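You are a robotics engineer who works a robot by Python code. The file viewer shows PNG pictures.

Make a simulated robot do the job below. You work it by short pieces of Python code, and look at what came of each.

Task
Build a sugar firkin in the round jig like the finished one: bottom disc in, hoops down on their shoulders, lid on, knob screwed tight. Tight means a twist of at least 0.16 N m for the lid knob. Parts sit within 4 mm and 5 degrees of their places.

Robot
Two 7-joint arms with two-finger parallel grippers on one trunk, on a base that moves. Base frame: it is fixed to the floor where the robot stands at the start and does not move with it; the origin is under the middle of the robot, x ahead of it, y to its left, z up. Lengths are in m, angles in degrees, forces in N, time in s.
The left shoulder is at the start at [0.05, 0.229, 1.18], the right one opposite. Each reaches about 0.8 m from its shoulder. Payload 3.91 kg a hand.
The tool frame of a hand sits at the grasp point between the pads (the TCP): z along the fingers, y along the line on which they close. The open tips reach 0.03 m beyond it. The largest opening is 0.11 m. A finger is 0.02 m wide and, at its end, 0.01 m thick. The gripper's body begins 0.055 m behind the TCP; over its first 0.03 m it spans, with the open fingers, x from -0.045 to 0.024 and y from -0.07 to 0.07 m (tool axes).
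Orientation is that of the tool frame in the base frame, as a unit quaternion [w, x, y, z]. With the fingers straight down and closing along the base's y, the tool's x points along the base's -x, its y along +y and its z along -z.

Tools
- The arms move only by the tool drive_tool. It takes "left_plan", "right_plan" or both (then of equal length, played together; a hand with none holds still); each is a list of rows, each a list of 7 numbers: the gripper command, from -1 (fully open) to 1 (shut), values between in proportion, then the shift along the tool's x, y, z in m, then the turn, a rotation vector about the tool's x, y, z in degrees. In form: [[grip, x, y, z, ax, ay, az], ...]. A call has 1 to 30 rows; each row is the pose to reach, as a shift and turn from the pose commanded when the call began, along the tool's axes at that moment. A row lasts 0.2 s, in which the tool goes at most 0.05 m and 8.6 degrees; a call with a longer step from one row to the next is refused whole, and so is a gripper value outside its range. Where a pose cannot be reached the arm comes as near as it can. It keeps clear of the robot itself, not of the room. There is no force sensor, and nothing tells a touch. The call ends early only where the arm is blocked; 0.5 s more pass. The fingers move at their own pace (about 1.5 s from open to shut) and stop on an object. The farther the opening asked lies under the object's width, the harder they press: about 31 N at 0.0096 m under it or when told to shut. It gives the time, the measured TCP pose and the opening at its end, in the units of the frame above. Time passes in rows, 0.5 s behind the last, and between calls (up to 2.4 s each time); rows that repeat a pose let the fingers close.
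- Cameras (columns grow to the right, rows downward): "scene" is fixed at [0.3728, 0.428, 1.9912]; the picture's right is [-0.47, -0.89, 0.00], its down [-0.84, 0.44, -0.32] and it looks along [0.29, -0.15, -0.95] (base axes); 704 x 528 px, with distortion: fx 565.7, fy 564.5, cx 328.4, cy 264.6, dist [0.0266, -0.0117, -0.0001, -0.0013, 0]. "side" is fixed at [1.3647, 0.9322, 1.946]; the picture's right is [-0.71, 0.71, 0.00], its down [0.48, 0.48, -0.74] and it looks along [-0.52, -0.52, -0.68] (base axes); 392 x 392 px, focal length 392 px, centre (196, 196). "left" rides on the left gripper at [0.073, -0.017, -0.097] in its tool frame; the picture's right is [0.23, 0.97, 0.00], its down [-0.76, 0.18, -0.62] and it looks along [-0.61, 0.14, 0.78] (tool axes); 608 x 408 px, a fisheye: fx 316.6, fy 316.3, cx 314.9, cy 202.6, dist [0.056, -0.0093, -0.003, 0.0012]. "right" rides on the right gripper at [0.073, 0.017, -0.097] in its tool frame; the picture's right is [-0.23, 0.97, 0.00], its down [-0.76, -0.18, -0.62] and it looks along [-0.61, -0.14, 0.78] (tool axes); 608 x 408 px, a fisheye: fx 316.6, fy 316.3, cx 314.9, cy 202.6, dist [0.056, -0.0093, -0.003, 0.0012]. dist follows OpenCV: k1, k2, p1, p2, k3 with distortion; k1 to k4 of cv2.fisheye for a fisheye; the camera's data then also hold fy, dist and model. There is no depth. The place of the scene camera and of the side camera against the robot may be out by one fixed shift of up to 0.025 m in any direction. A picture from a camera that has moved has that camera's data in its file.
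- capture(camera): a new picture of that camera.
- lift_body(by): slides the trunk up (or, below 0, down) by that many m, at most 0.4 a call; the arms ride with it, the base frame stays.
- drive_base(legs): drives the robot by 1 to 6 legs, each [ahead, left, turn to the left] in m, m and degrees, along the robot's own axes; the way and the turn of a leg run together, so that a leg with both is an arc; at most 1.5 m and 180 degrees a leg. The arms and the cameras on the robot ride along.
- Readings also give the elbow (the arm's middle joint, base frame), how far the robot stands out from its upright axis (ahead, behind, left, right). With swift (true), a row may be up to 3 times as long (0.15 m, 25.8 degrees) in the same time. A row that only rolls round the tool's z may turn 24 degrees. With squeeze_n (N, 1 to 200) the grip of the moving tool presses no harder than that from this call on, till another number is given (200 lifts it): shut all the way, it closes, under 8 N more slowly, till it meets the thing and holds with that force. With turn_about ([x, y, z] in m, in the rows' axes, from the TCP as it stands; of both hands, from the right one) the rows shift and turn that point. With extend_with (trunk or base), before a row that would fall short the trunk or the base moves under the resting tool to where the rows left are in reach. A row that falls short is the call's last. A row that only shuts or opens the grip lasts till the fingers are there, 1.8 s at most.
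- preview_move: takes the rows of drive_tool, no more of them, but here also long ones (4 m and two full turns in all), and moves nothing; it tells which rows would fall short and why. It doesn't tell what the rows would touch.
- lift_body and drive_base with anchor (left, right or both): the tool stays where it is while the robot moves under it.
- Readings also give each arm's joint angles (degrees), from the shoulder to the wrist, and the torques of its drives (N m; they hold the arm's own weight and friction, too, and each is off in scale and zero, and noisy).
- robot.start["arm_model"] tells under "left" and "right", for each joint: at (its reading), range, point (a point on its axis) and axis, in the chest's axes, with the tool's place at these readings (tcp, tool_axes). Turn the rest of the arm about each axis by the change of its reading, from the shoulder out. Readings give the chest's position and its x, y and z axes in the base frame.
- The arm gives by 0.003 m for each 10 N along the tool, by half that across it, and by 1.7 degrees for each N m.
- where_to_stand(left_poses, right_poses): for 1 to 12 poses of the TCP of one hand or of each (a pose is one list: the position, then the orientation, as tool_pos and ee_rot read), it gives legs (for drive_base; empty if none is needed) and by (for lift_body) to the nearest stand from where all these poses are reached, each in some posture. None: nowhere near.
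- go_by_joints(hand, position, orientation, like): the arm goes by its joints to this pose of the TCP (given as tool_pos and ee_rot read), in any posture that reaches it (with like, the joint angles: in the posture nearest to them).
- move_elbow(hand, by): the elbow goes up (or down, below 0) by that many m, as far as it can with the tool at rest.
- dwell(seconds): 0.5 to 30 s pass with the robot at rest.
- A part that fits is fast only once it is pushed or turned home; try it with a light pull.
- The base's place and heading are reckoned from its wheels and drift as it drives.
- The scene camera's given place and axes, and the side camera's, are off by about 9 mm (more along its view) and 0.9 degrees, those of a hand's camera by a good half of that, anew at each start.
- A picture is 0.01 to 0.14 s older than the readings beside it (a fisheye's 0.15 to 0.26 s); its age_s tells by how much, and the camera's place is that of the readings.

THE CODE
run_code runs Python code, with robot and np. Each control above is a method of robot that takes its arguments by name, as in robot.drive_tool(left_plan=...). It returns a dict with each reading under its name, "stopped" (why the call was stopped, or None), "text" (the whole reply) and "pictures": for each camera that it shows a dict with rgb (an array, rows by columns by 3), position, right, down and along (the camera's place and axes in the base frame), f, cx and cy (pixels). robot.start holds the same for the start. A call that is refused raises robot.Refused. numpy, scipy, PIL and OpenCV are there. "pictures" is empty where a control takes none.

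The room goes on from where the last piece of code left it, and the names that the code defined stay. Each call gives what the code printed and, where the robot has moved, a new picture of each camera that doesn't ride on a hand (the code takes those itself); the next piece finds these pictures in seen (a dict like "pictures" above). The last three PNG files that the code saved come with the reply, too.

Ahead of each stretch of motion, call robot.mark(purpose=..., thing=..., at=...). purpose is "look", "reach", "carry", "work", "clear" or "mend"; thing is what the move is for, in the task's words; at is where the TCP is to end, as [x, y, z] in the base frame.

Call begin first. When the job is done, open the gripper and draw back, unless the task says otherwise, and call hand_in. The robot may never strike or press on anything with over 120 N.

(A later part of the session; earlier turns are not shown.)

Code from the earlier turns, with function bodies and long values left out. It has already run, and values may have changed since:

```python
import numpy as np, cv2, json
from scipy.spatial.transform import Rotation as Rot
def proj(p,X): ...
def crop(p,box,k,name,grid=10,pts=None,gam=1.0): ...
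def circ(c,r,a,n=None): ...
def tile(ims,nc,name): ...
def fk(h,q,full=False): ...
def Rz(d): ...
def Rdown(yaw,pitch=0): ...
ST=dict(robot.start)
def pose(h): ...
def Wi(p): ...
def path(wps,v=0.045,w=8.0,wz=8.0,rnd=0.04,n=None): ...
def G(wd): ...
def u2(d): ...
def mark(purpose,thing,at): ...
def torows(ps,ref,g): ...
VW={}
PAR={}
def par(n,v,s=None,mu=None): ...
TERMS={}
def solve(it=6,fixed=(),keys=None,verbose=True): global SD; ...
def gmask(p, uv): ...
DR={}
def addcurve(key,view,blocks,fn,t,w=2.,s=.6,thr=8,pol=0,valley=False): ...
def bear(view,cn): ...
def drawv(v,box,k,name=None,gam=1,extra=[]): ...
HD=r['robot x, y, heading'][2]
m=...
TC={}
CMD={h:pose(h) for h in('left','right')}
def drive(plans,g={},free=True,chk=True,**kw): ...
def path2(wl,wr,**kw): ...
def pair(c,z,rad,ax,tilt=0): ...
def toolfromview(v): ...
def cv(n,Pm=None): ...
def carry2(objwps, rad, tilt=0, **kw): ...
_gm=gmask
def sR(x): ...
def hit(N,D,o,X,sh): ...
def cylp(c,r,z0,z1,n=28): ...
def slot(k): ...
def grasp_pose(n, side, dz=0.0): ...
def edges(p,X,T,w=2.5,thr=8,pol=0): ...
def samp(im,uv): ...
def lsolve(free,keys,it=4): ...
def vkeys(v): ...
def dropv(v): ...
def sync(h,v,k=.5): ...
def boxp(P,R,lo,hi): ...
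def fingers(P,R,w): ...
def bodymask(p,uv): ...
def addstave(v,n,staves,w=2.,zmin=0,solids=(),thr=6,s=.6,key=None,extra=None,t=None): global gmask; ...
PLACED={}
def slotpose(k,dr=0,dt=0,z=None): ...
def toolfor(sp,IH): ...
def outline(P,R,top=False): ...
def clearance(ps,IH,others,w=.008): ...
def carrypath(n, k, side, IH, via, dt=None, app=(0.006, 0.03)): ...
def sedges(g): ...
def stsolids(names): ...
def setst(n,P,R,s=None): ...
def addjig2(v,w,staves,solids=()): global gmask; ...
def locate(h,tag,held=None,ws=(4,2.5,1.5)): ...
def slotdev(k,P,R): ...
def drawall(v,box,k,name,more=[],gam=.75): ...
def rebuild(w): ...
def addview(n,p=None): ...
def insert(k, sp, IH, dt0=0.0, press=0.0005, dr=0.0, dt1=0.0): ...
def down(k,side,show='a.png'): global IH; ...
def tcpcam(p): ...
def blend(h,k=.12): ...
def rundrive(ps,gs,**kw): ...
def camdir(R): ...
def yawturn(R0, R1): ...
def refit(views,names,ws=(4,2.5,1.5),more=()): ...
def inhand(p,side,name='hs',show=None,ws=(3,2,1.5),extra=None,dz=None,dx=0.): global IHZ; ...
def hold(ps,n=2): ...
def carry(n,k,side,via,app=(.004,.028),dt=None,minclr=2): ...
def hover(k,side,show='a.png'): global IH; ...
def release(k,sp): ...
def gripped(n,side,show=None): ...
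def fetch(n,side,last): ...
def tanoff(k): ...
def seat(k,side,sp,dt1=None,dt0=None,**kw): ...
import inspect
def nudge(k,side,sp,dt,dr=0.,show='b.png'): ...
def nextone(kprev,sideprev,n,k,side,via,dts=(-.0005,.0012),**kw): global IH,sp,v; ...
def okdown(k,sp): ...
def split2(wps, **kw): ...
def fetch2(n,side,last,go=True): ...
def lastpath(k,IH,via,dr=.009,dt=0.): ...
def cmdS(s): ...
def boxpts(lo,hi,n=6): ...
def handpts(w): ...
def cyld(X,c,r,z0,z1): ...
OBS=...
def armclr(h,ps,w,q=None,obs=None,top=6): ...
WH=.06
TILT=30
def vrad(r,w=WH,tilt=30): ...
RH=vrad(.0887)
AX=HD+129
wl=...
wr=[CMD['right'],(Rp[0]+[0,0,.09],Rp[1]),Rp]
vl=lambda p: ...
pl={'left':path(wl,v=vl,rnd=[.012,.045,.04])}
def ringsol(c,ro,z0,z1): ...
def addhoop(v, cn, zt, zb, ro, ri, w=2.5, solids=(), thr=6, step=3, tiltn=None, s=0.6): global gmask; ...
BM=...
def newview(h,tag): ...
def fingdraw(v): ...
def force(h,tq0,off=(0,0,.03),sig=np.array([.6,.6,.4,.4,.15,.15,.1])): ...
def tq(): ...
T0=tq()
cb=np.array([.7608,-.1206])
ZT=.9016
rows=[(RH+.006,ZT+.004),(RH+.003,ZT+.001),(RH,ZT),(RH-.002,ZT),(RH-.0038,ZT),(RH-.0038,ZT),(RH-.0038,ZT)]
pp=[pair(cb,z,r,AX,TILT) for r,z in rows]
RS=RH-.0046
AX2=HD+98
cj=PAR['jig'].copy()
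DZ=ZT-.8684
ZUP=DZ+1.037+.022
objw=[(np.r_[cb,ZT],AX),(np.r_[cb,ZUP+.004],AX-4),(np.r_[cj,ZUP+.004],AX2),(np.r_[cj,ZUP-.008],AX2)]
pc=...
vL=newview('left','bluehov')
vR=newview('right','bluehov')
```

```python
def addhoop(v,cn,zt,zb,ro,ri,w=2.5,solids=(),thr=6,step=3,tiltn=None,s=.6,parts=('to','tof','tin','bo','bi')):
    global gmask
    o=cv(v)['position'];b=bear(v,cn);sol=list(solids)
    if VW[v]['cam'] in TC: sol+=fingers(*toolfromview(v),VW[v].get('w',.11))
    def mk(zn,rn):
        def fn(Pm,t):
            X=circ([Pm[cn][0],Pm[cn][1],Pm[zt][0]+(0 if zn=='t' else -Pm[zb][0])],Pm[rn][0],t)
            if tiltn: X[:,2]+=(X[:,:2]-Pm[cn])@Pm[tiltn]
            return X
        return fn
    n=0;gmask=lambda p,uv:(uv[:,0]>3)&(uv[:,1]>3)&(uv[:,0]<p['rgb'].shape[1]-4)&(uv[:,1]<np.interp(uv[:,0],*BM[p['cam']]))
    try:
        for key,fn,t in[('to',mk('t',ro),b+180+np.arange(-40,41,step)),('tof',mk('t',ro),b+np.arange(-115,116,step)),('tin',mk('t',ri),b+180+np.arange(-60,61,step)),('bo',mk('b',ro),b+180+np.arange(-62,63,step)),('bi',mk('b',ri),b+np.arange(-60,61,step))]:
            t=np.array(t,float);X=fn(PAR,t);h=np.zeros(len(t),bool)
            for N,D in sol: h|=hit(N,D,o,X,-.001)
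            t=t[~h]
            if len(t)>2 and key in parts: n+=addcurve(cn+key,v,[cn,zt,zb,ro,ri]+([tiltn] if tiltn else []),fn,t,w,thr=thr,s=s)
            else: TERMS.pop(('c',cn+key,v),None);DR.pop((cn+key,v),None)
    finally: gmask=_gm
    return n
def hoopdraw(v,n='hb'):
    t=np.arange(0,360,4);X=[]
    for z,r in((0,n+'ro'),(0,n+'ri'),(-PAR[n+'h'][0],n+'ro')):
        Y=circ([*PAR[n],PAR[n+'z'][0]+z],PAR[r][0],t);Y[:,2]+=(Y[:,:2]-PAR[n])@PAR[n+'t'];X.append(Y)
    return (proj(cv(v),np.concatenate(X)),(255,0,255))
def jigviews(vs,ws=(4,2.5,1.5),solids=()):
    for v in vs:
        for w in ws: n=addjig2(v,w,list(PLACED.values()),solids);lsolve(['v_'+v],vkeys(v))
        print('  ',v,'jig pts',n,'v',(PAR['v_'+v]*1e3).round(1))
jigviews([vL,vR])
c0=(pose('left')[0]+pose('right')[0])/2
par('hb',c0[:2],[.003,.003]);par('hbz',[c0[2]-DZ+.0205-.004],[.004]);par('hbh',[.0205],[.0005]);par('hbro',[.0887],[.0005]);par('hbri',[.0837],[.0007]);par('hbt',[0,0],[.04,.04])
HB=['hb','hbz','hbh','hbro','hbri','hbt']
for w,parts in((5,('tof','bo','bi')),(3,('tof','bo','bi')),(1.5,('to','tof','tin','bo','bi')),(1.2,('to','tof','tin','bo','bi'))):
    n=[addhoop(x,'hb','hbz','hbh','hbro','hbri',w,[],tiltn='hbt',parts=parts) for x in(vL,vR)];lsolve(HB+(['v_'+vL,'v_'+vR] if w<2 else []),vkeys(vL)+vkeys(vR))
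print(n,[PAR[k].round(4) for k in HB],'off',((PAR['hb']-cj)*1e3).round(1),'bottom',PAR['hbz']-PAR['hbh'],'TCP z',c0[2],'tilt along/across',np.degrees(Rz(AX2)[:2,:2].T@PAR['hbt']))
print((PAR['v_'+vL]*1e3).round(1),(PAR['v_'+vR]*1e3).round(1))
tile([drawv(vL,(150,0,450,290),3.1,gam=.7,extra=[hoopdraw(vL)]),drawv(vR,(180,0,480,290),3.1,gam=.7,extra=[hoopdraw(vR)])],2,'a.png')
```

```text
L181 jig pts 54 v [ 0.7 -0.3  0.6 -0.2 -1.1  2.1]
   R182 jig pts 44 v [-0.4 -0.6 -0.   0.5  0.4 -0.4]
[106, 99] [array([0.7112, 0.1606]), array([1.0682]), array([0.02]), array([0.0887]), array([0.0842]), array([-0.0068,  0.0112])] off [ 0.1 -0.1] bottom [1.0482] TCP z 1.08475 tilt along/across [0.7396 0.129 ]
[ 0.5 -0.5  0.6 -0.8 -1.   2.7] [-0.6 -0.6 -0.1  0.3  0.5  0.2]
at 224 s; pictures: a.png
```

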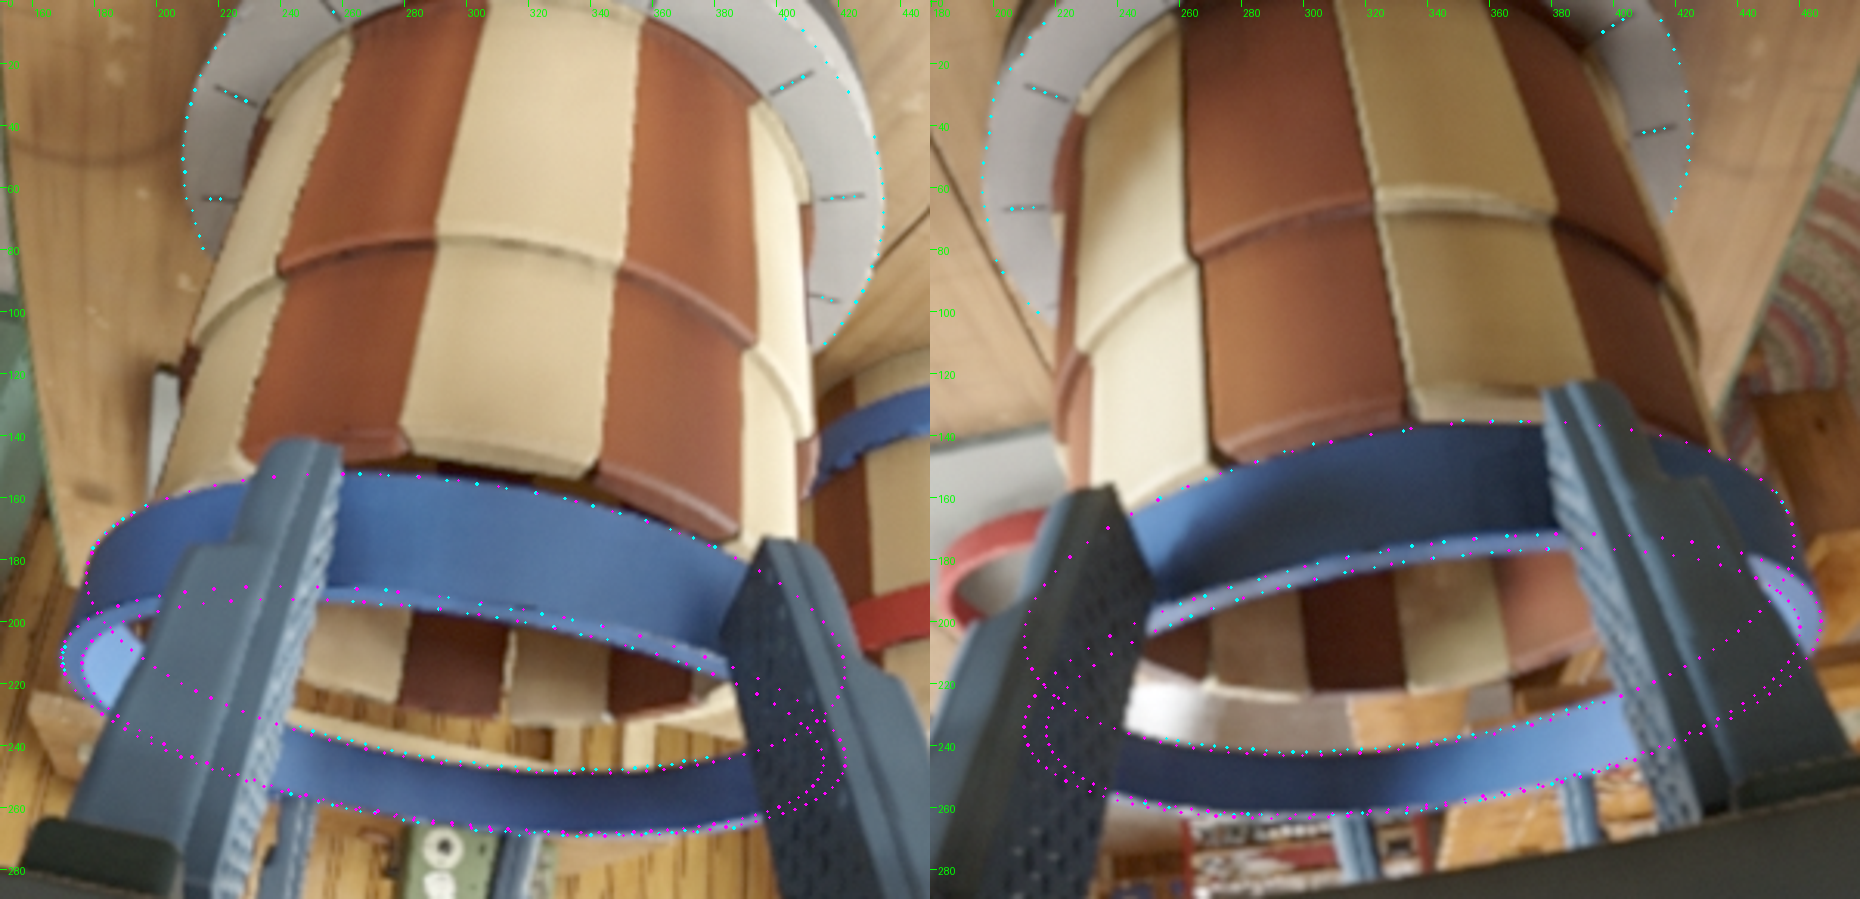

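```python
def movehoop(d,lev=(0,0),sq=0.,n=None,v=.01,holdn=2,via=[]):
    # d: shift of the hoop; lev: slope (dz/dx,dz/dy) to add; sq: extra squeeze per side
    c=(CMD['left'][0]+CMD['right'][0])/2-[0,0,.021];M=Rot.from_rotvec([lev[1],-lev[0],0]).as_matrix();ax=u2(AX2);out={}
    for h,s in(('left',1),('right',-1)):
        P,R=CMD[h];P1=c+M@(P-c)-s*sq*ax
        wps=[CMD[h]]+[(P1+np.array(e),M@R) for e in via]+[(P1+np.array(d),M@R)]
        out[h]=wps
    pl=path2(out['left'],out['right'],v=v,rnd=.003)
    drive({h:hold(ps,holdn) for h,ps in pl.items()},{'left':G(WH),'right':G(WH)},free=False)
def meashoop(tag,dz,box=((150,0,450,290),(180,0,480,290)),name='a.png',barrel=True,near_only=False):
    global vL,vR
    vL=newview('left',tag);vR=newview('right',tag);c0=(pose('left')[0]+pose('right')[0])/2
    par('hb',PAR['hb'],[.003,.003]);par('hbz',PAR['hbz']+dz,[.004]);par('hbt',[0,0],[.04,.04]);par('hbh',[.0202],[.0002]);par('hbro',[.0887],[.0002]);par('hbri',[.0842],[.0002])
    hs=cylp(PAR['hb'],.091,PAR['hbz'][0]-.023,PAR['hbz'][0]+.002)
    jigviews([vL,vR],solids=[hs])
    sol=[cylp(cj,.0805,.99,1.039),cylp(cj,.083,.86,.992)]
    for w,parts in((5,('tof','bo')),(3,('tof','bo','to')),(1.5,('to','tof','bo','bi')),(1.2,('to','tof','bo','bi'))):
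        n=[addhoop(x,'hb','hbz','hbh','hbro','hbri',w,sol,tiltn='hbt',parts=parts,step=2) for x in(vL,vR)];lsolve(HB+(['v_'+vL,'v_'+vR] if w<2 else []),vkeys(vL)+vkeys(vR))
    print('  ',n,'off',((PAR['hb']-cj)*1e3).round(1),'bottom',(PAR['hbz']-PAR['hbh']).round(4),'DZ',(c0[2]-PAR['hbz']+PAR['hbh']).round(4),'tilt along/across',np.degrees(Rz(AX2)[:2,:2].T@PAR['hbt']).round(2),'sd',(SD['hb']*1e3).round(2))
    tile([drawv(vL,box[0],3.1,gam=.7,extra=[hoopdraw(vL)]),drawv(vR,box[1],3.1,gam=.7,extra=[hoopdraw(vR)])],2,name)
dz=.9965-1.0482
movehoop([0,0,dz],lev=-PAR['hbt'],sq=.0014,via=[(0,0,-.006)],v=.011)
meashoop('blue_sh',dz)
```

```text
t 226.5 left n9 stop None dP [-0.2  5.5 -0.4] dR [1.08 0.54 0.07] w 0.0609 q [94, 68, -105, 110, 109, -57, -48] chest 1.251
t 226.5 right n9 stop None dP [ 3.2 -5.5 -1.7] dR [-1.09 -0.22 -0.41] w 0.0605 q [89, 23, -98, 91, -75, 58, 144] chest 1.251
   L183 jig pts 78 v [ 0.7 -0.6 -0.  -0.2 -0.4  1.2]
   R184 jig pts 79 v [-0.4  0.   0.2 -0.1  0.9  0.1]
   [44, 41] off [ 0.5 -0.6] bottom [0.9939] DZ [0.0376] tilt along/across [-0.5  0.6] sd [0.27 0.32]
at 227 s; pictures: scene, side, a.png
```

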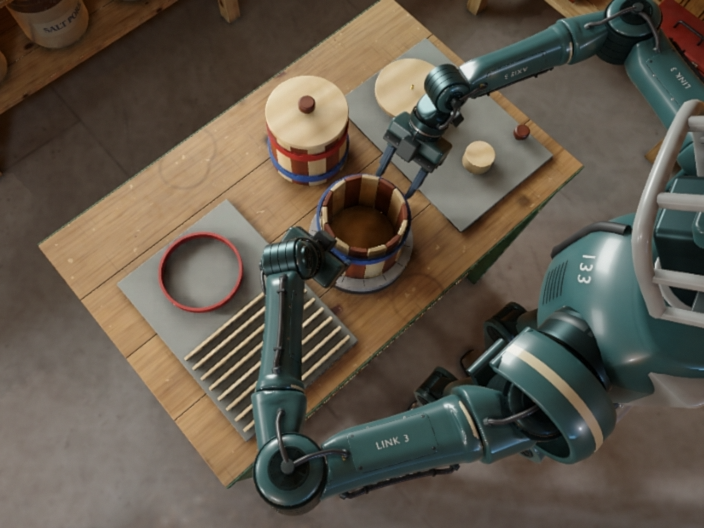

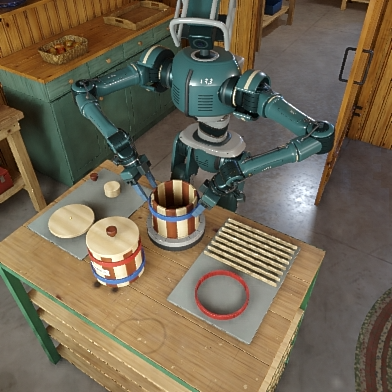

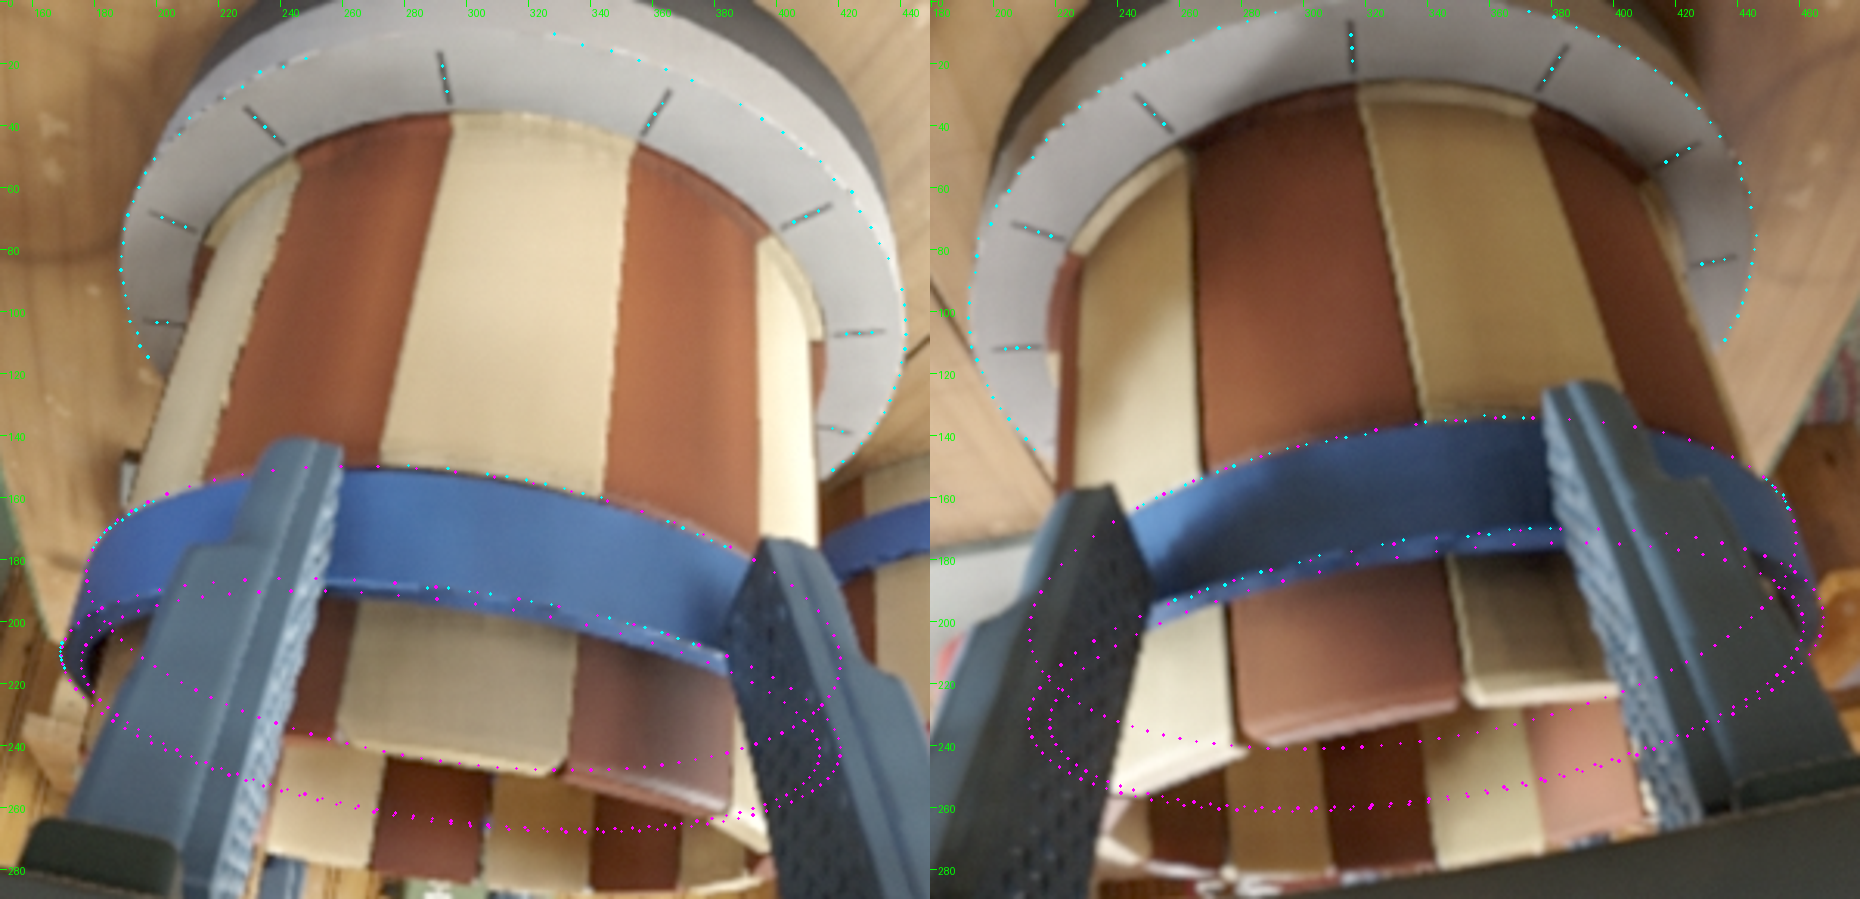

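```python
o=-(PAR['hb']-cj)*.8;dz=-.011;T0=tq()
movehoop([*o,dz],lev=-PAR['hbt']*.6,via=[(*o,-.0008)],v=.0025,holdn=1)
for h in T0:
    F,d=force(h,T0[h]);print(h,'dF along/lat/up',(Rz(AX2).T@F).round(1))
meashoop('blue_in',dz)
```

```text
t 228.4 left n8 stop None dP [-1.6  5.1 -0.5] dR [1.08 0.25 0.41] w 0.0609 q [93, 68, -105, 110, 108, -56, -48] chest 1.251
t 228.4 right n8 stop None dP [ 3.3 -6.2 -0.6] dR [-0.81 -0.07 -0.3 ] w 0.0604 q [88, 24, -98, 92, -76, 56, 144] chest 1.251
left dF along/lat/up [ 0.3 -0.7 -1.2]
right dF along/lat/up [-0.9  0.6  0.3]
   L185 jig pts 82 v [ 0.2 -0.9  1.  -0.6 -0.3  0.4]
   R186 jig pts 88 v [0.3 0.3 0.7 0.1 1.  0.6]
   [50, 43] off [ 0.  -0.5] bottom [0.9833] DZ [0.0377] tilt along/across [-0.24  0.96] sd [0.27 0.31]
at 228 s; pictures: scene, side, a.png
```

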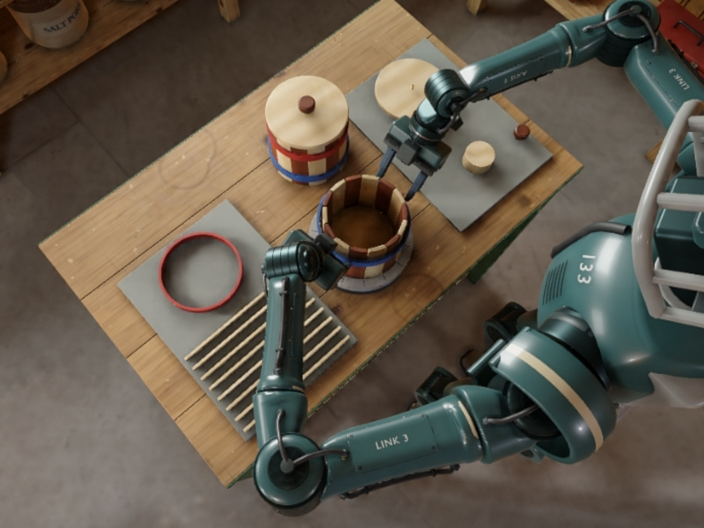

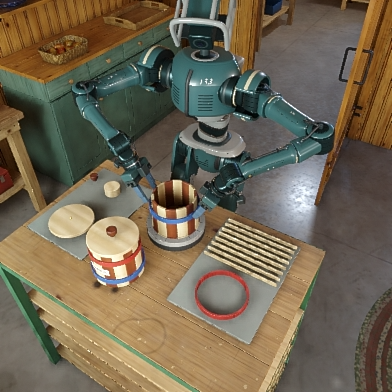

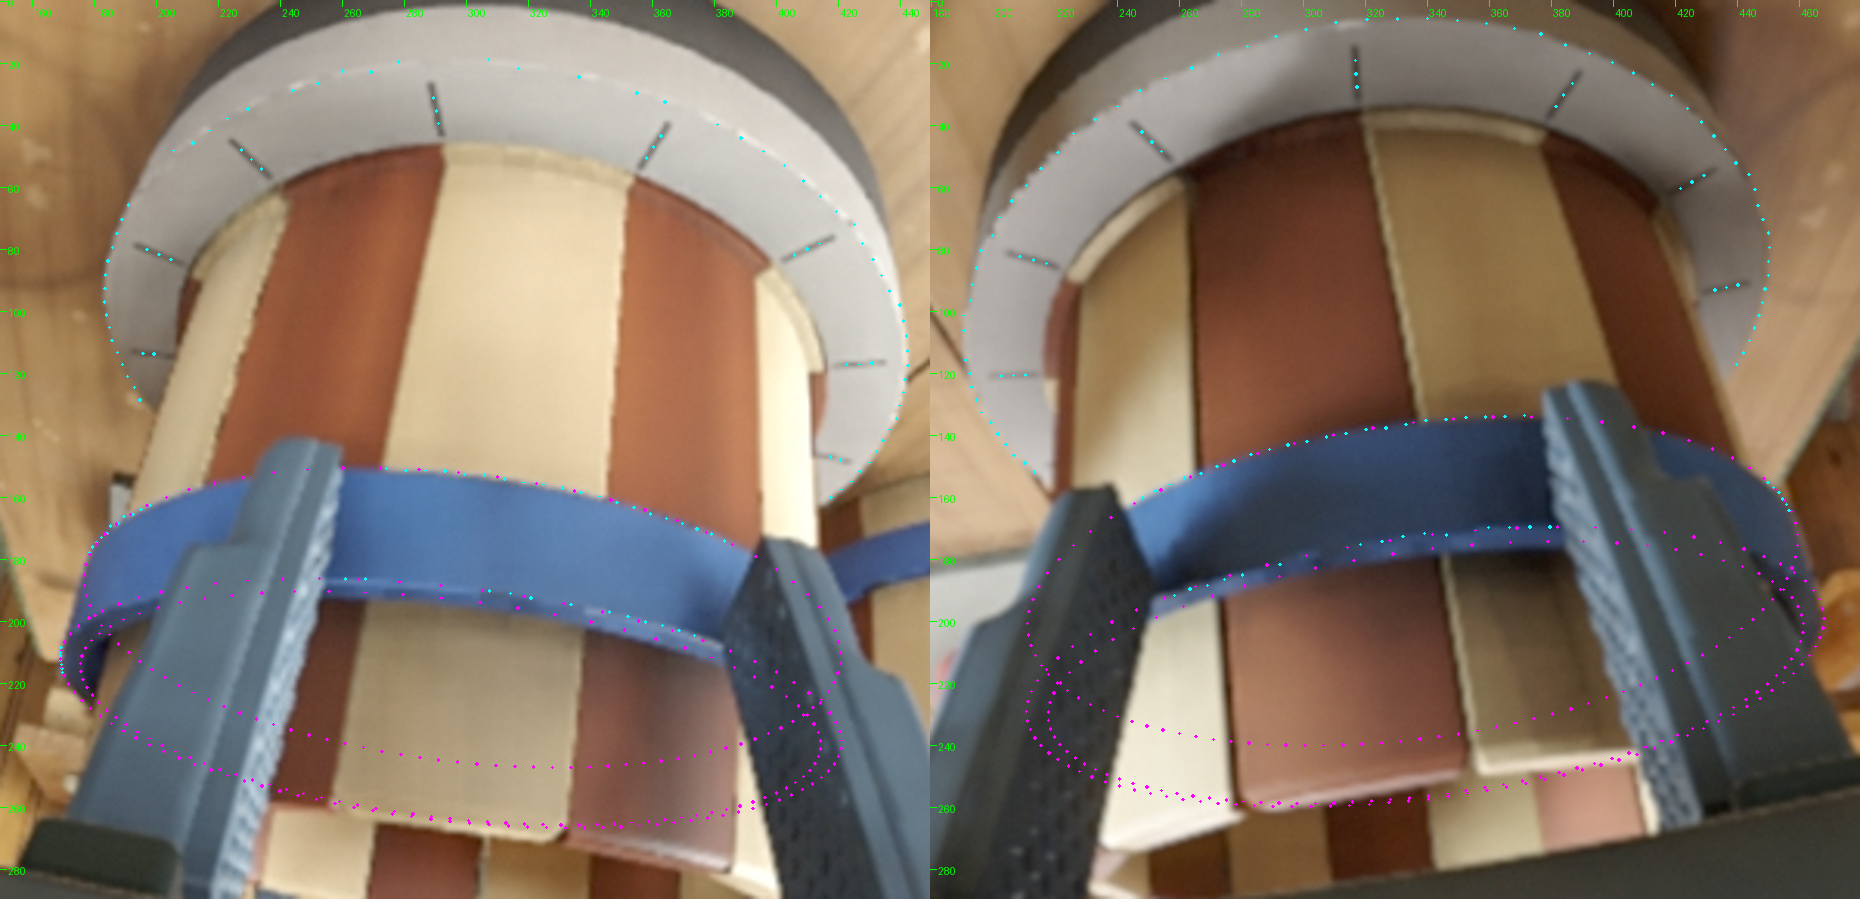

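```python
o=-(PAR['hb']-cj)*.6;dz=.9075-.9833;T0=tq()
z0=CMD['left'][0][2]
movehoop([*o,dz-.0015],lev=-PAR['hbt']*.6,via=[(*o,-.008)],v=lambda p:.0085 if p[2]>z0+dz+.008 else .004,holdn=1)
for h in T0:
    F,d=force(h,T0[h]);print(h,'dF along/lat/up',(Rz(AX2).T@F).round(1))
meashoop('blue_down',dz)
```

```text
t 231.2 left n14 stop None dP [-1.6  5.1  0. ] dR [1.04 0.19 0.06] w 0.0608 q [83, 65, -108, 105, 104, -45, -53] chest 1.2549
t 231.2 right n14 stop None dP [ 3.8 -5.1 -1. ] dR [-1.01 -0.26 -0.22] w 0.0601 q [80, 21, -102, 87, -81, 50, 141] chest 1.2549
left dF along/lat/up [3.1 1.4 1.4]
right dF along/lat/up [-1.8  0.6  0.2]
   L187 jig pts 61 v [-0.2 -0.8  0.6  0.2  0.3 -0.5]
   R188 jig pts 57 v [ 0.7  0.   1.  -0.7  1.2  0.9]
   [48, 26] off [-0.7  0.7] bottom [0.9055] DZ [0.0382] tilt along/across [0.52 0.97] sd [0.26 0.41]
at 231 s; pictures: scene, side, a.png
```

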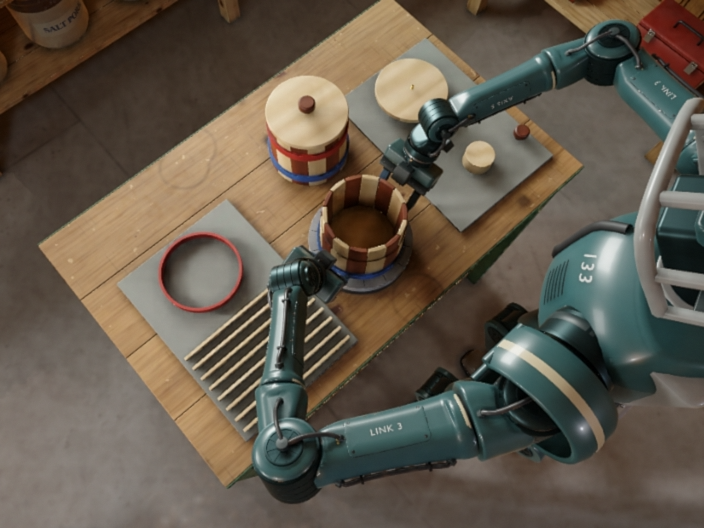

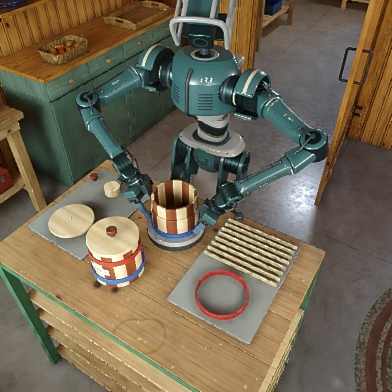

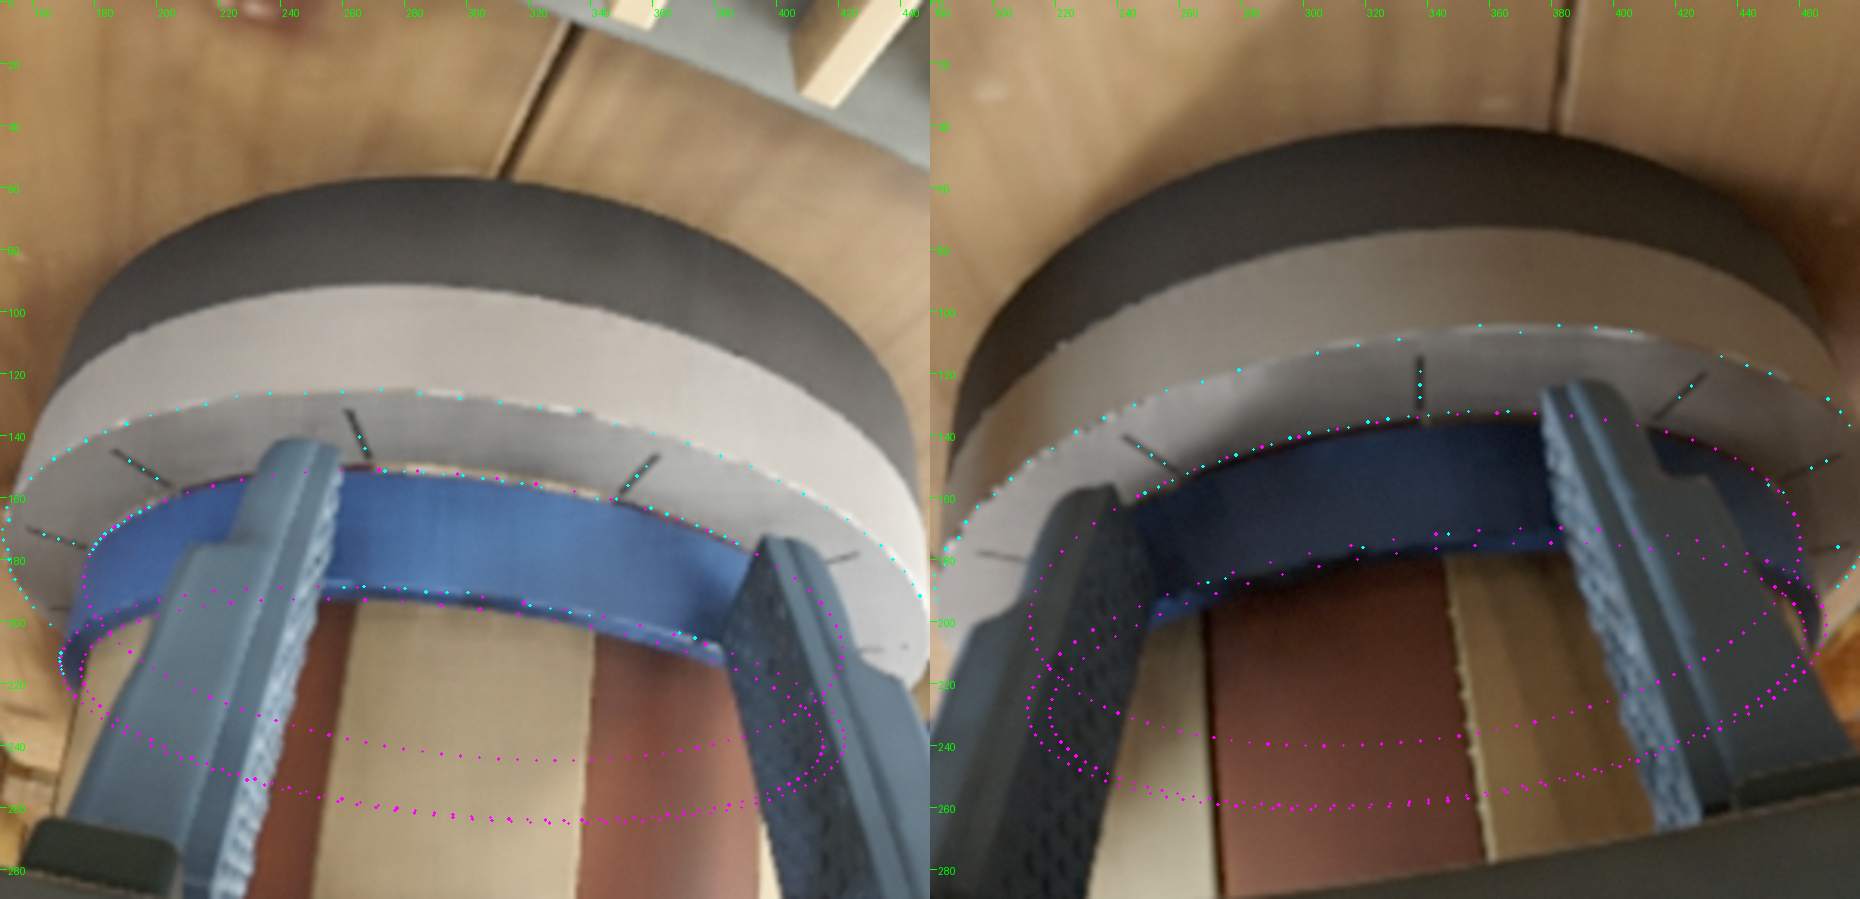

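```python
OBS['blue']=(PAR['jig'],.0895,.86,.929)
cr=PAR['red'].copy();BETA=HD+205;RM=.0824
def redpose(c,beta,z): return np.r_[c+RM*u2(beta),z],Rdown(beta+90)
Lg=redpose(cr,BETA,.9085+.026)
(PL,RL),(PR,RR)=CMD['left'],CMD['right'];a3=np.r_[u2(AX2),0]
wl=[CMD['left'],(PL+.016*a3,RL),(PL+.05*a3+[0,0,.045],RL),(Lg[0]+[0,0,.045],Lg[1]),Lg]
Rob=pair(cj,1.11,.19,AX2,TILT)[1]
wr=[CMD['right'],(PR-.016*a3,RR),(PR-.06*a3+[0,0,.05],RR),Rob]
vl=lambda p:.007 if np.linalg.norm(p-PL)<.01 else .018 if np.linalg.norm(p-Lg[0])<.02 else .04
pl={'left':path(wl,v=vl,rnd=[.008,.03,.03])};n=len(pl['left'])
pl['right']=path(wr,v=lambda p:.007 if np.linalg.norm(p-PR)<.01 else .036,rnd=[.008,.03]);m=len(pl['right']);print(n,m)
N=max(n,m)+2;pl={h:hold(ps,N-len(ps)) for h,ps in pl.items()}
print([((pl['left'][i][0]-PL)@a3).round(4) for i in range(5)],[((PR-pl['right'][i][0])@a3).round(4) for i in range(5)])
armclr('left',pl['left'][3:],WH);armclr('right',pl['right'][3:],.11)
print(camdir(Lg[1])-HD,Wi(Lg[0]))
mark('clear','blue hoop',wl[2][0])
mark('reach','red hoop',Lg[0])
drive(pl,{'left':[G(WH)]*4+[G(.026)]*(N-4),'right':[G(WH)]*4+[-1]*(N-4)})
vL=newview('left','redpre');vR=newview('right','obs')
tile([crop(VW[vL],(150,0,608,310),2.05,None,grid=20,gam=.7),crop(VW[vR],(170,0,470,300),3.1,None,grid=20,gam=.7)],2,'a.png')
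```

```text
Traceback (most recent call last):
  File "code108", line 4, in <module>
    Lg=redpose(cr,BETA,.9085+.026)
  File "code108", line 3, in redpose
    def redpose(c,beta,z): return np.r_[c+RM*u2(beta),z],Rdown(beta+90)
                                        ~^~~~~~~~~~~~
ValueError: operands could not be broadcast together with shapes (2,) (3,)
at 231 s; pictures: none, as the robot has not moved
```

```python
def redpose(c,beta,z): return np.r_[c,z]+RM*u2(beta),Rdown(beta+90)
Lg=redpose(cr,BETA,.9085+.026)
(PL,RL),(PR,RR)=CMD['left'],CMD['right'];a3=u2(AX2)
wl=[CMD['left'],(PL+.016*a3,RL),(PL+.05*a3+[0,0,.045],RL),(Lg[0]+[0,0,.045],Lg[1]),Lg]
Rob=pair(cj,1.11,.19,AX2,TILT)[1]
wr=[CMD['right'],(PR-.016*a3,RR),(PR-.06*a3+[0,0,.05],RR),Rob]
vl=lambda p:.007 if np.linalg.norm(p-PL)<.01 else .018 if np.linalg.norm(p-Lg[0])<.02 else .04
pl={'left':path(wl,v=vl,rnd=[.008,.03,.03])};n=len(pl['left'])
pl['right']=path(wr,v=lambda p:.007 if np.linalg.norm(p-PR)<.01 else .036,rnd=[.008,.03]);m=len(pl['right']);print(n,m)
N=max(n,m)+2;pl={h:hold(ps,N-len(ps)) for h,ps in pl.items()}
print([((pl['left'][i][0]-PL)@a3).round(4) for i in range(5)],[((PR-pl['right'][i][0])@a3).round(4) for i in range(5)])
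armclr('left',pl['left'][3:],WH);armclr('right',pl['right'][3:],.11)
print(camdir(Lg[1])-HD,Wi(Lg[0]));assert abs(camdir(Lg[1])-HD-115)<2
mark('clear','blue hoop',wl[2][0])
mark('reach','red hoop',Lg[0])
drive(pl,{'left':[G(WH)]*4+[G(.026)]*(N-4),'right':[G(WH)]*4+[-1]*(N-4)})
vL=newview('left','redpre');vR=newview('right','obs')
tile([crop(VW[vL],(150,0,608,310),2.05,None,grid=20,gam=.7),crop(VW[vR],(170,0,470,300),3.1,None,grid=20,gam=.7)],2,'a.png')
```

```text
11 9
[np.float64(0.002), np.float64(0.0063), np.float64(0.0219), np.float64(0.047), np.float64(0.0709)] [np.float64(0.0021), np.float64(0.0067), np.float64(0.0234), np.float64(0.0463), np.float64(0.0633)]
  left [(('fing', 'mid'), 43, 0), (('fing', 'blue'), 48, 0), (('fing', 'jig'), 56, 0), (('fing', 'top'), 56, 0), (('body', 'top'), 57, 0), (('body', 'mid'), 78, 0)] ikerr 0.1 q [  87.   48. -111.   67.   98.  -68.  -48.]
  right [(('fing', 'mid'), 49, 0), (('fing', 'blue'), 53, 0), (('body', 'top'), 55, 0), (('fing', 'jig'), 58, 0), (('fing', 'top'), 62, 0), (('body', 'mid'), 76, 0)] ikerr 0.2 q [ 94.  37. -92.  95. -66.  67. 136.]
115.00000000000003 [0.5425 0.3862 0.9345]
t 233.9 left n13 stop None dP [1.3 0.1 1. ] dR [-0.1   0.05 -0.04] w 0.0262 q [84, 48, -108, 66, 96, -68, -48] chest 1.265
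t 233.9 right n13 stop None dP [-0.7  0.3 -0.2] dR [0.01 0.11 0.03] w 0.1099 q [93, 37, -92, 95, -67, 67, 136] chest 1.265
at 234 s; pictures: scene, side, a.png
```

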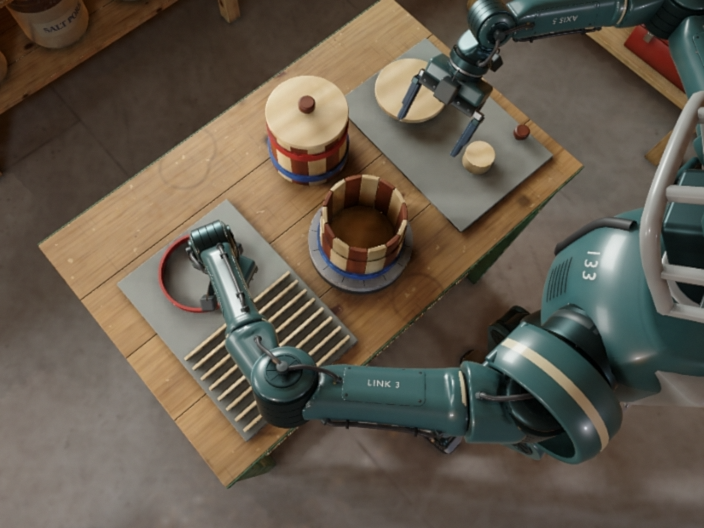

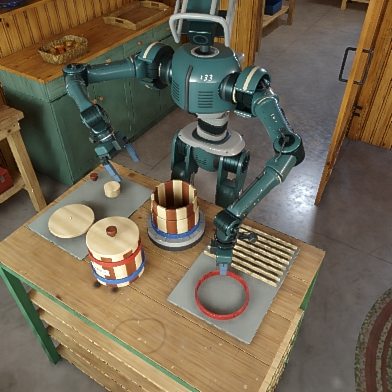

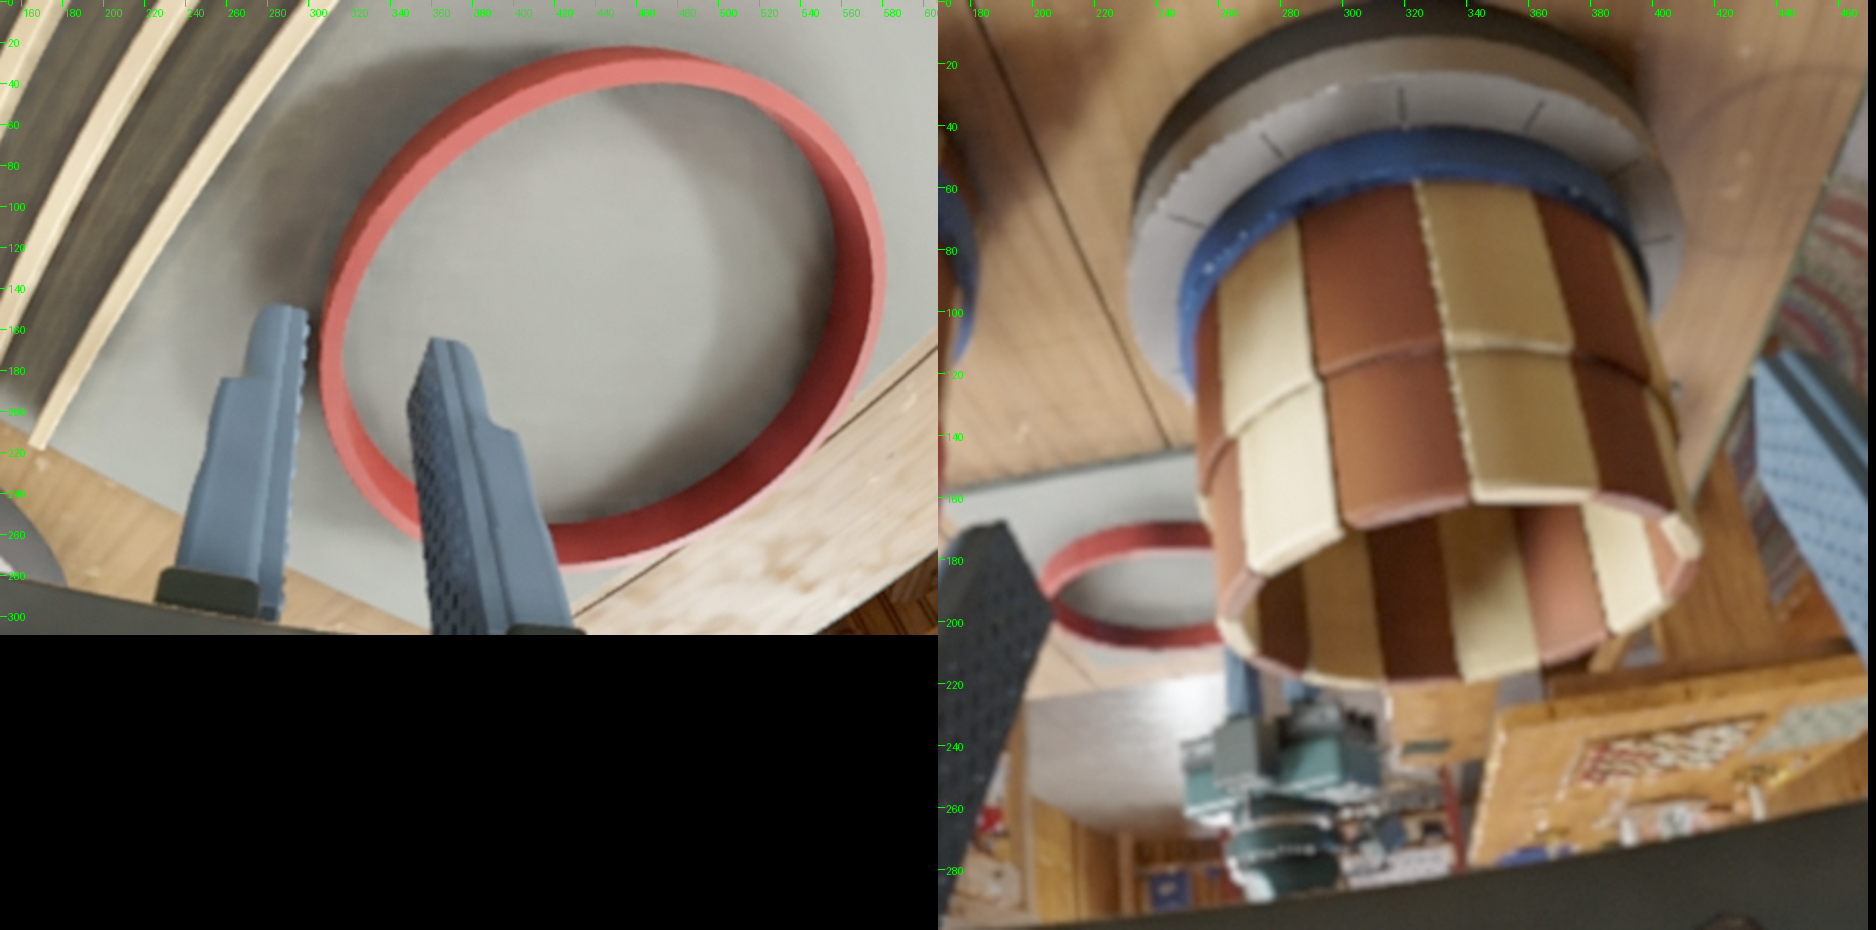

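```python
def hoopfn(n,top,rn):
    def fn(Pm,t):
        X=circ([Pm[n][0],Pm[n][1],Pm[n+'z'][0]-(0 if top else Pm[n+'h'][0])],Pm[n+rn][0],t);sl=Pm[n+'t']
        X[:,2]+=(X[:,:2]-Pm[n])@sl
        if not top: X[:,:2]+=sl*Pm[n+'h'][0]
        return X
    return fn
def addhoop2(v,n,w=2.5,solids=(),thr=6,step=3,inner=False,s=.6,other=None):
    global gmask
    o=cv(v)['position'];sol=list(solids)
    if VW[v]['cam'] in TC: sol+=fingers(*toolfromview(v),VW[v].get('w',.11))
    m=0;gmask=lambda p,uv:(uv[:,0]>3)&(uv[:,1]>3)&(uv[:,0]<p['rgb'].shape[1]-4)&(uv[:,1]<np.interp(uv[:,0],*BM[p['cam']]))
    T=np.arange(0,360,step).astype(float);N=np.c_[np.cos(np.radians(T)),np.sin(np.radians(T))]
    def face(rn): 
        X=hoopfn(n,True,rn)(PAR,T);d=o-X;return (d[:,:2]*N).sum(1)/np.linalg.norm(d,axis=1)
    fo,fi=face('ro'),face('ri')
    try:
        for key,fn,k in[('to',hoopfn(n,True,'ro'),(fo<-.03)|(inner&(fo>.15))),('ti',hoopfn(n,True,'ri'),(fi>.03)|(inner&(fi<-.15))),('bo',hoopfn(n,False,'ro'),fo>.1),('bi',hoopfn(n,False,'ri'),fi<-.1)]:
            t=T[k];X=fn(PAR,t);h=np.zeros(len(t),bool)
            for Nn,D in sol: h|=hit(Nn,D,o,X,-.001)
            if key in('bi','ti','to'):   # hidden by the near wall
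                kk=(PAR[n+'z'][0]-o[2])/(X[:,2]-o[2]);Y=o+(X-o)*kk[:,None]
                if key=='bi': h|=np.linalg.norm(Y[:,:2]-PAR[n],axis=1)>PAR[n+'ri'][0]-.001
            t=t[~h]
            if len(t)>2: m+=addcurve(n+key,v,[n,n+'z',n+'h',n+'ro',n+'ri',n+'t'],fn,t,w,thr=thr,s=s)
            else: TERMS.pop(('c',n+key,v),None);DR.pop((n+key,v),None)
    finally: gmask=_gm
    return m
def hoopdraw(v,n='hb'):
    t=np.arange(0,360,4.);return (proj(cv(v),np.concatenate([hoopfn(n,a_,b)(PAR,t) for a_,b in((True,'ro'),(True,'ri'),(False,'ro'))])),(255,0,255))
HR=['hr','hrz','hrh','hrro','hrri','hrt']
par('hr',PAR['red'],[.006,.006]);par('hrz',[.8885],[.001]);par('hrh',[.0202],[.0005]);par('hrro',[.0848],[.001]);par('hrri',[.0795],[.001]);par('hrt',[0,0],[.001,.001])
for w,fr in((9,['hr']),(5,['hr']),(2.5,HR),(1.5,HR+['v_'+vL])):
    m=addhoop2(vL,'hr',w,inner=w<2);lsolve(fr,vkeys(vL))
r_=np.concatenate([TERMS[k][2](cv(vL),PAR) for k in vkeys(vL)]);print(m,np.median(abs(r_)),[PAR[k].round(4) for k in HR],(PAR['v_'+vL]*1e3).round(1))
P,R=toolfromview(vL);print('view-cmd',((P-CMD['left'][0])*1e3).round(1),'hoop centre in tool',R.T@(np.r_[PAR['hr'],PAR['hrz']]-P))
drawv(vL,(230,0,608,300),4,'a.png',gam=.8,extra=[hoopdraw(vL,'hr')])
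```

```text
159 0.5597253261472869 [array([0.8105, 0.4809]), array([0.8884]), array([0.0174]), array([0.086]), array([0.0804]), array([-0.002 , -0.0002])] [ 0.1  0.1 -0.2 -5.9  4.4  3.5]
view-cmd [1.7 0.4 2. ] hoop centre in tool [0.0001 0.0784 0.0487]
at 234 s; pictures: a.png
```

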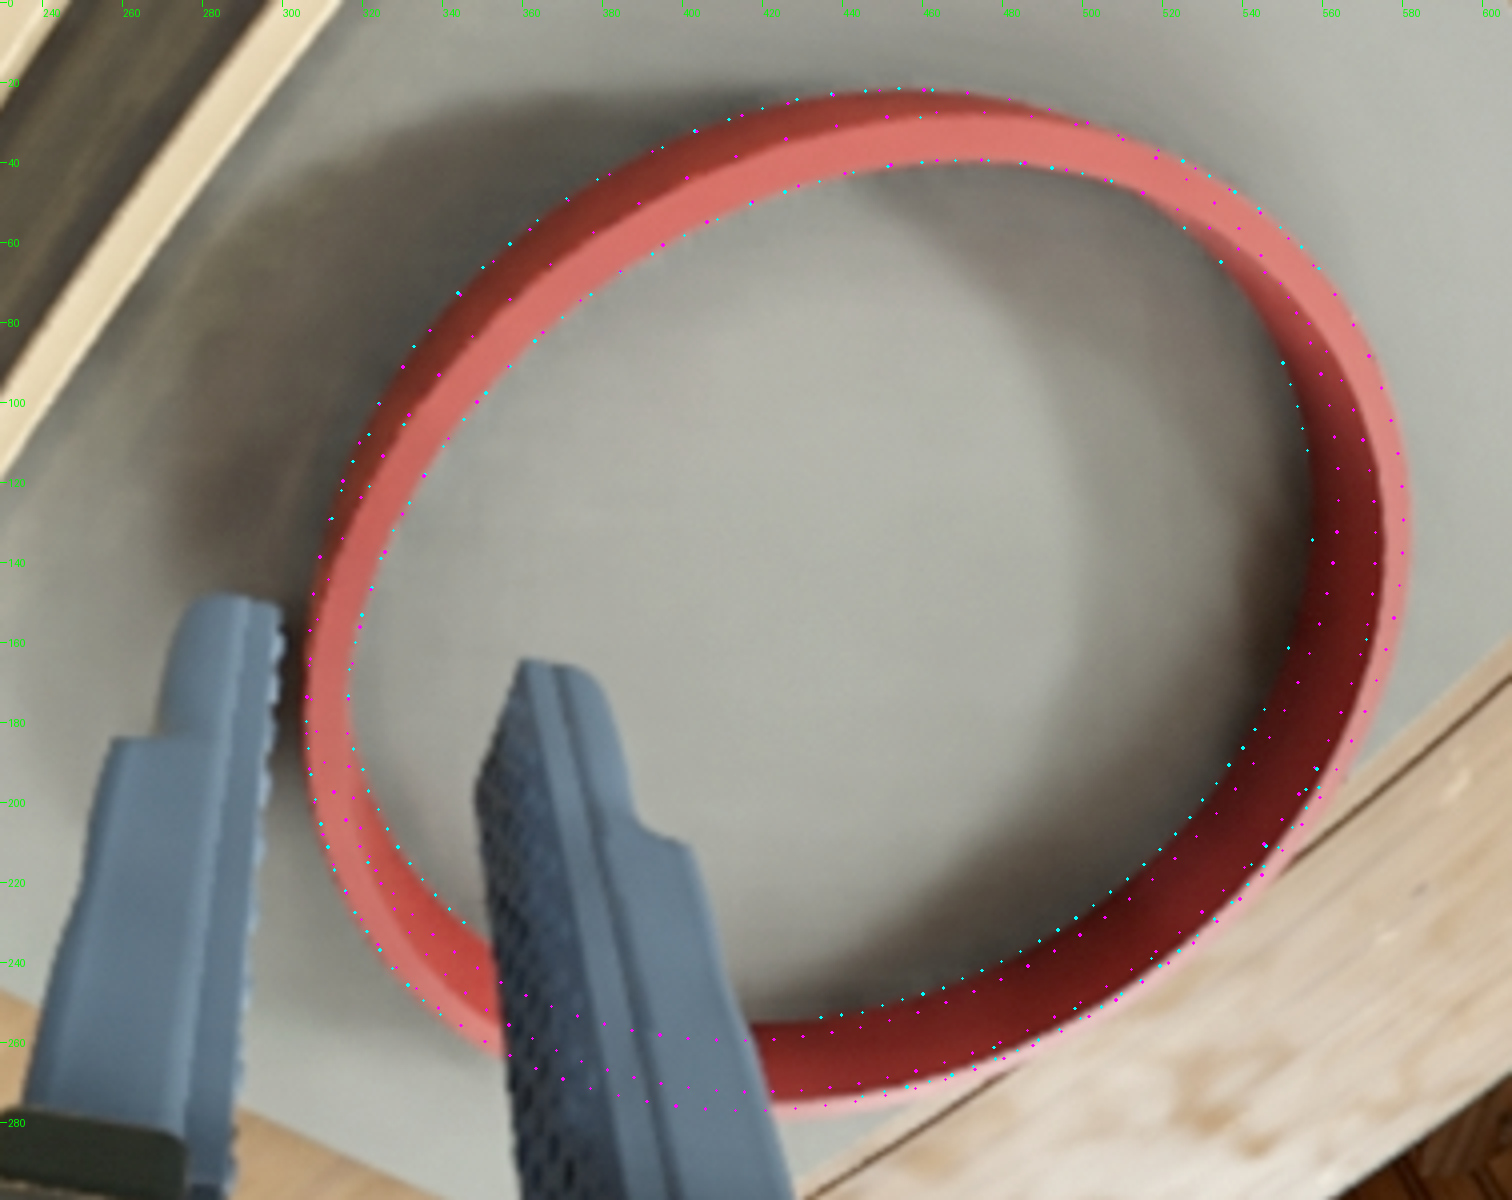

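```python
src=inspect.getsource(addhoop2).replace("hoopfn(n,False,'ri')","hoopfn(n,False,'rb')").replace("n+'ri',n+'t']","n+'ri',n+'rb',n+'t']");exec(src)
HR=['hr','hrz','hrh','hrro','hrri','hrrb','hrt']
par('hrz',[.8885],[.001]);par('hrh',[.0202],[.0004]);par('hrrb',[.082],[.003]);par('hrro',[.0855],[.0015]);par('hrri',[.080],[.0015]);PAR['v_'+vL]*=0
for w,fr in((4,['hr','hrrb','hrro','hrri']),(3,HR),(2.5,HR),(1.5,HR+['v_'+vL]),(1.5,HR+['v_'+vL])):
    m=addhoop2(vL,'hr',w,inner=w<2);lsolve(fr,vkeys(vL))
r_=np.concatenate([TERMS[k][2](cv(vL),PAR) for k in vkeys(vL)]);print(m,np.median(abs(r_)),[PAR[k].round(4) for k in HR],(PAR['v_'+vL]*1e3).round(1),PAR['k_left'])
for k in vkeys(vL): print(k,np.round(TERMS[k][2](cv(vL),PAR)[::4]*.6,1))
P,R=toolfromview(vL);print('view-cmd',((P-CMD['left'][0])*1e3).round(1),'hoop centre in tool',R.T@(np.r_[PAR['hr'],PAR['hrz']]-P))
drawv(vL,(280,0,608,300),4,'a.png',gam=.6,extra=[hoopdraw(vL,'hr')])
```

```text
250 0.38523432859095097 [array([0.8094, 0.4806]), array([0.8889]), array([0.0205]), array([0.0856]), array([0.0806]), array([0.0812]), array([-0.0003,  0.0005])] [ 0.1 -0.3  0.4 -1.9 -0.6 -0.5] [0.0003 0.0009 0.    ]
('c', 'hrto', 'L189') [-0.6  0.   0.1 -0.2 -0.1 -0.  -0.3 -0.   0.   0.   0.4 -0.5 -0.3 -0.  -0.2 -0.1  0.1 -0.4 -0.2 -0.1 -0.5 -0.8]
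('c', 'hrti', 'L189') [ 0.2  0.3  0.3  0.1  0.1 -0.1  0.  -0.1 -0.2 -0.4 -0.2 -0.  -0.1 -0.1 -0.1  0.   0.2  0.3  0.4  0.4  0.5  0.2  0.3]
('c', 'hrbo', 'L189') [ 0.3  0.4 -0.3  0.4 -1.  -0.1]
('c', 'hrbi', 'L189') [-0.4 -0.3 -0.3 -0.5 -0.1  1.   1.   0.8 -0.5 -0.4 -0.1  0.3  0.1 -0.1]
view-cmd [1.  0.1 0.9] hoop centre in tool [0.0002 0.0783 0.0465]
at 234 s; pictures: a.png
```

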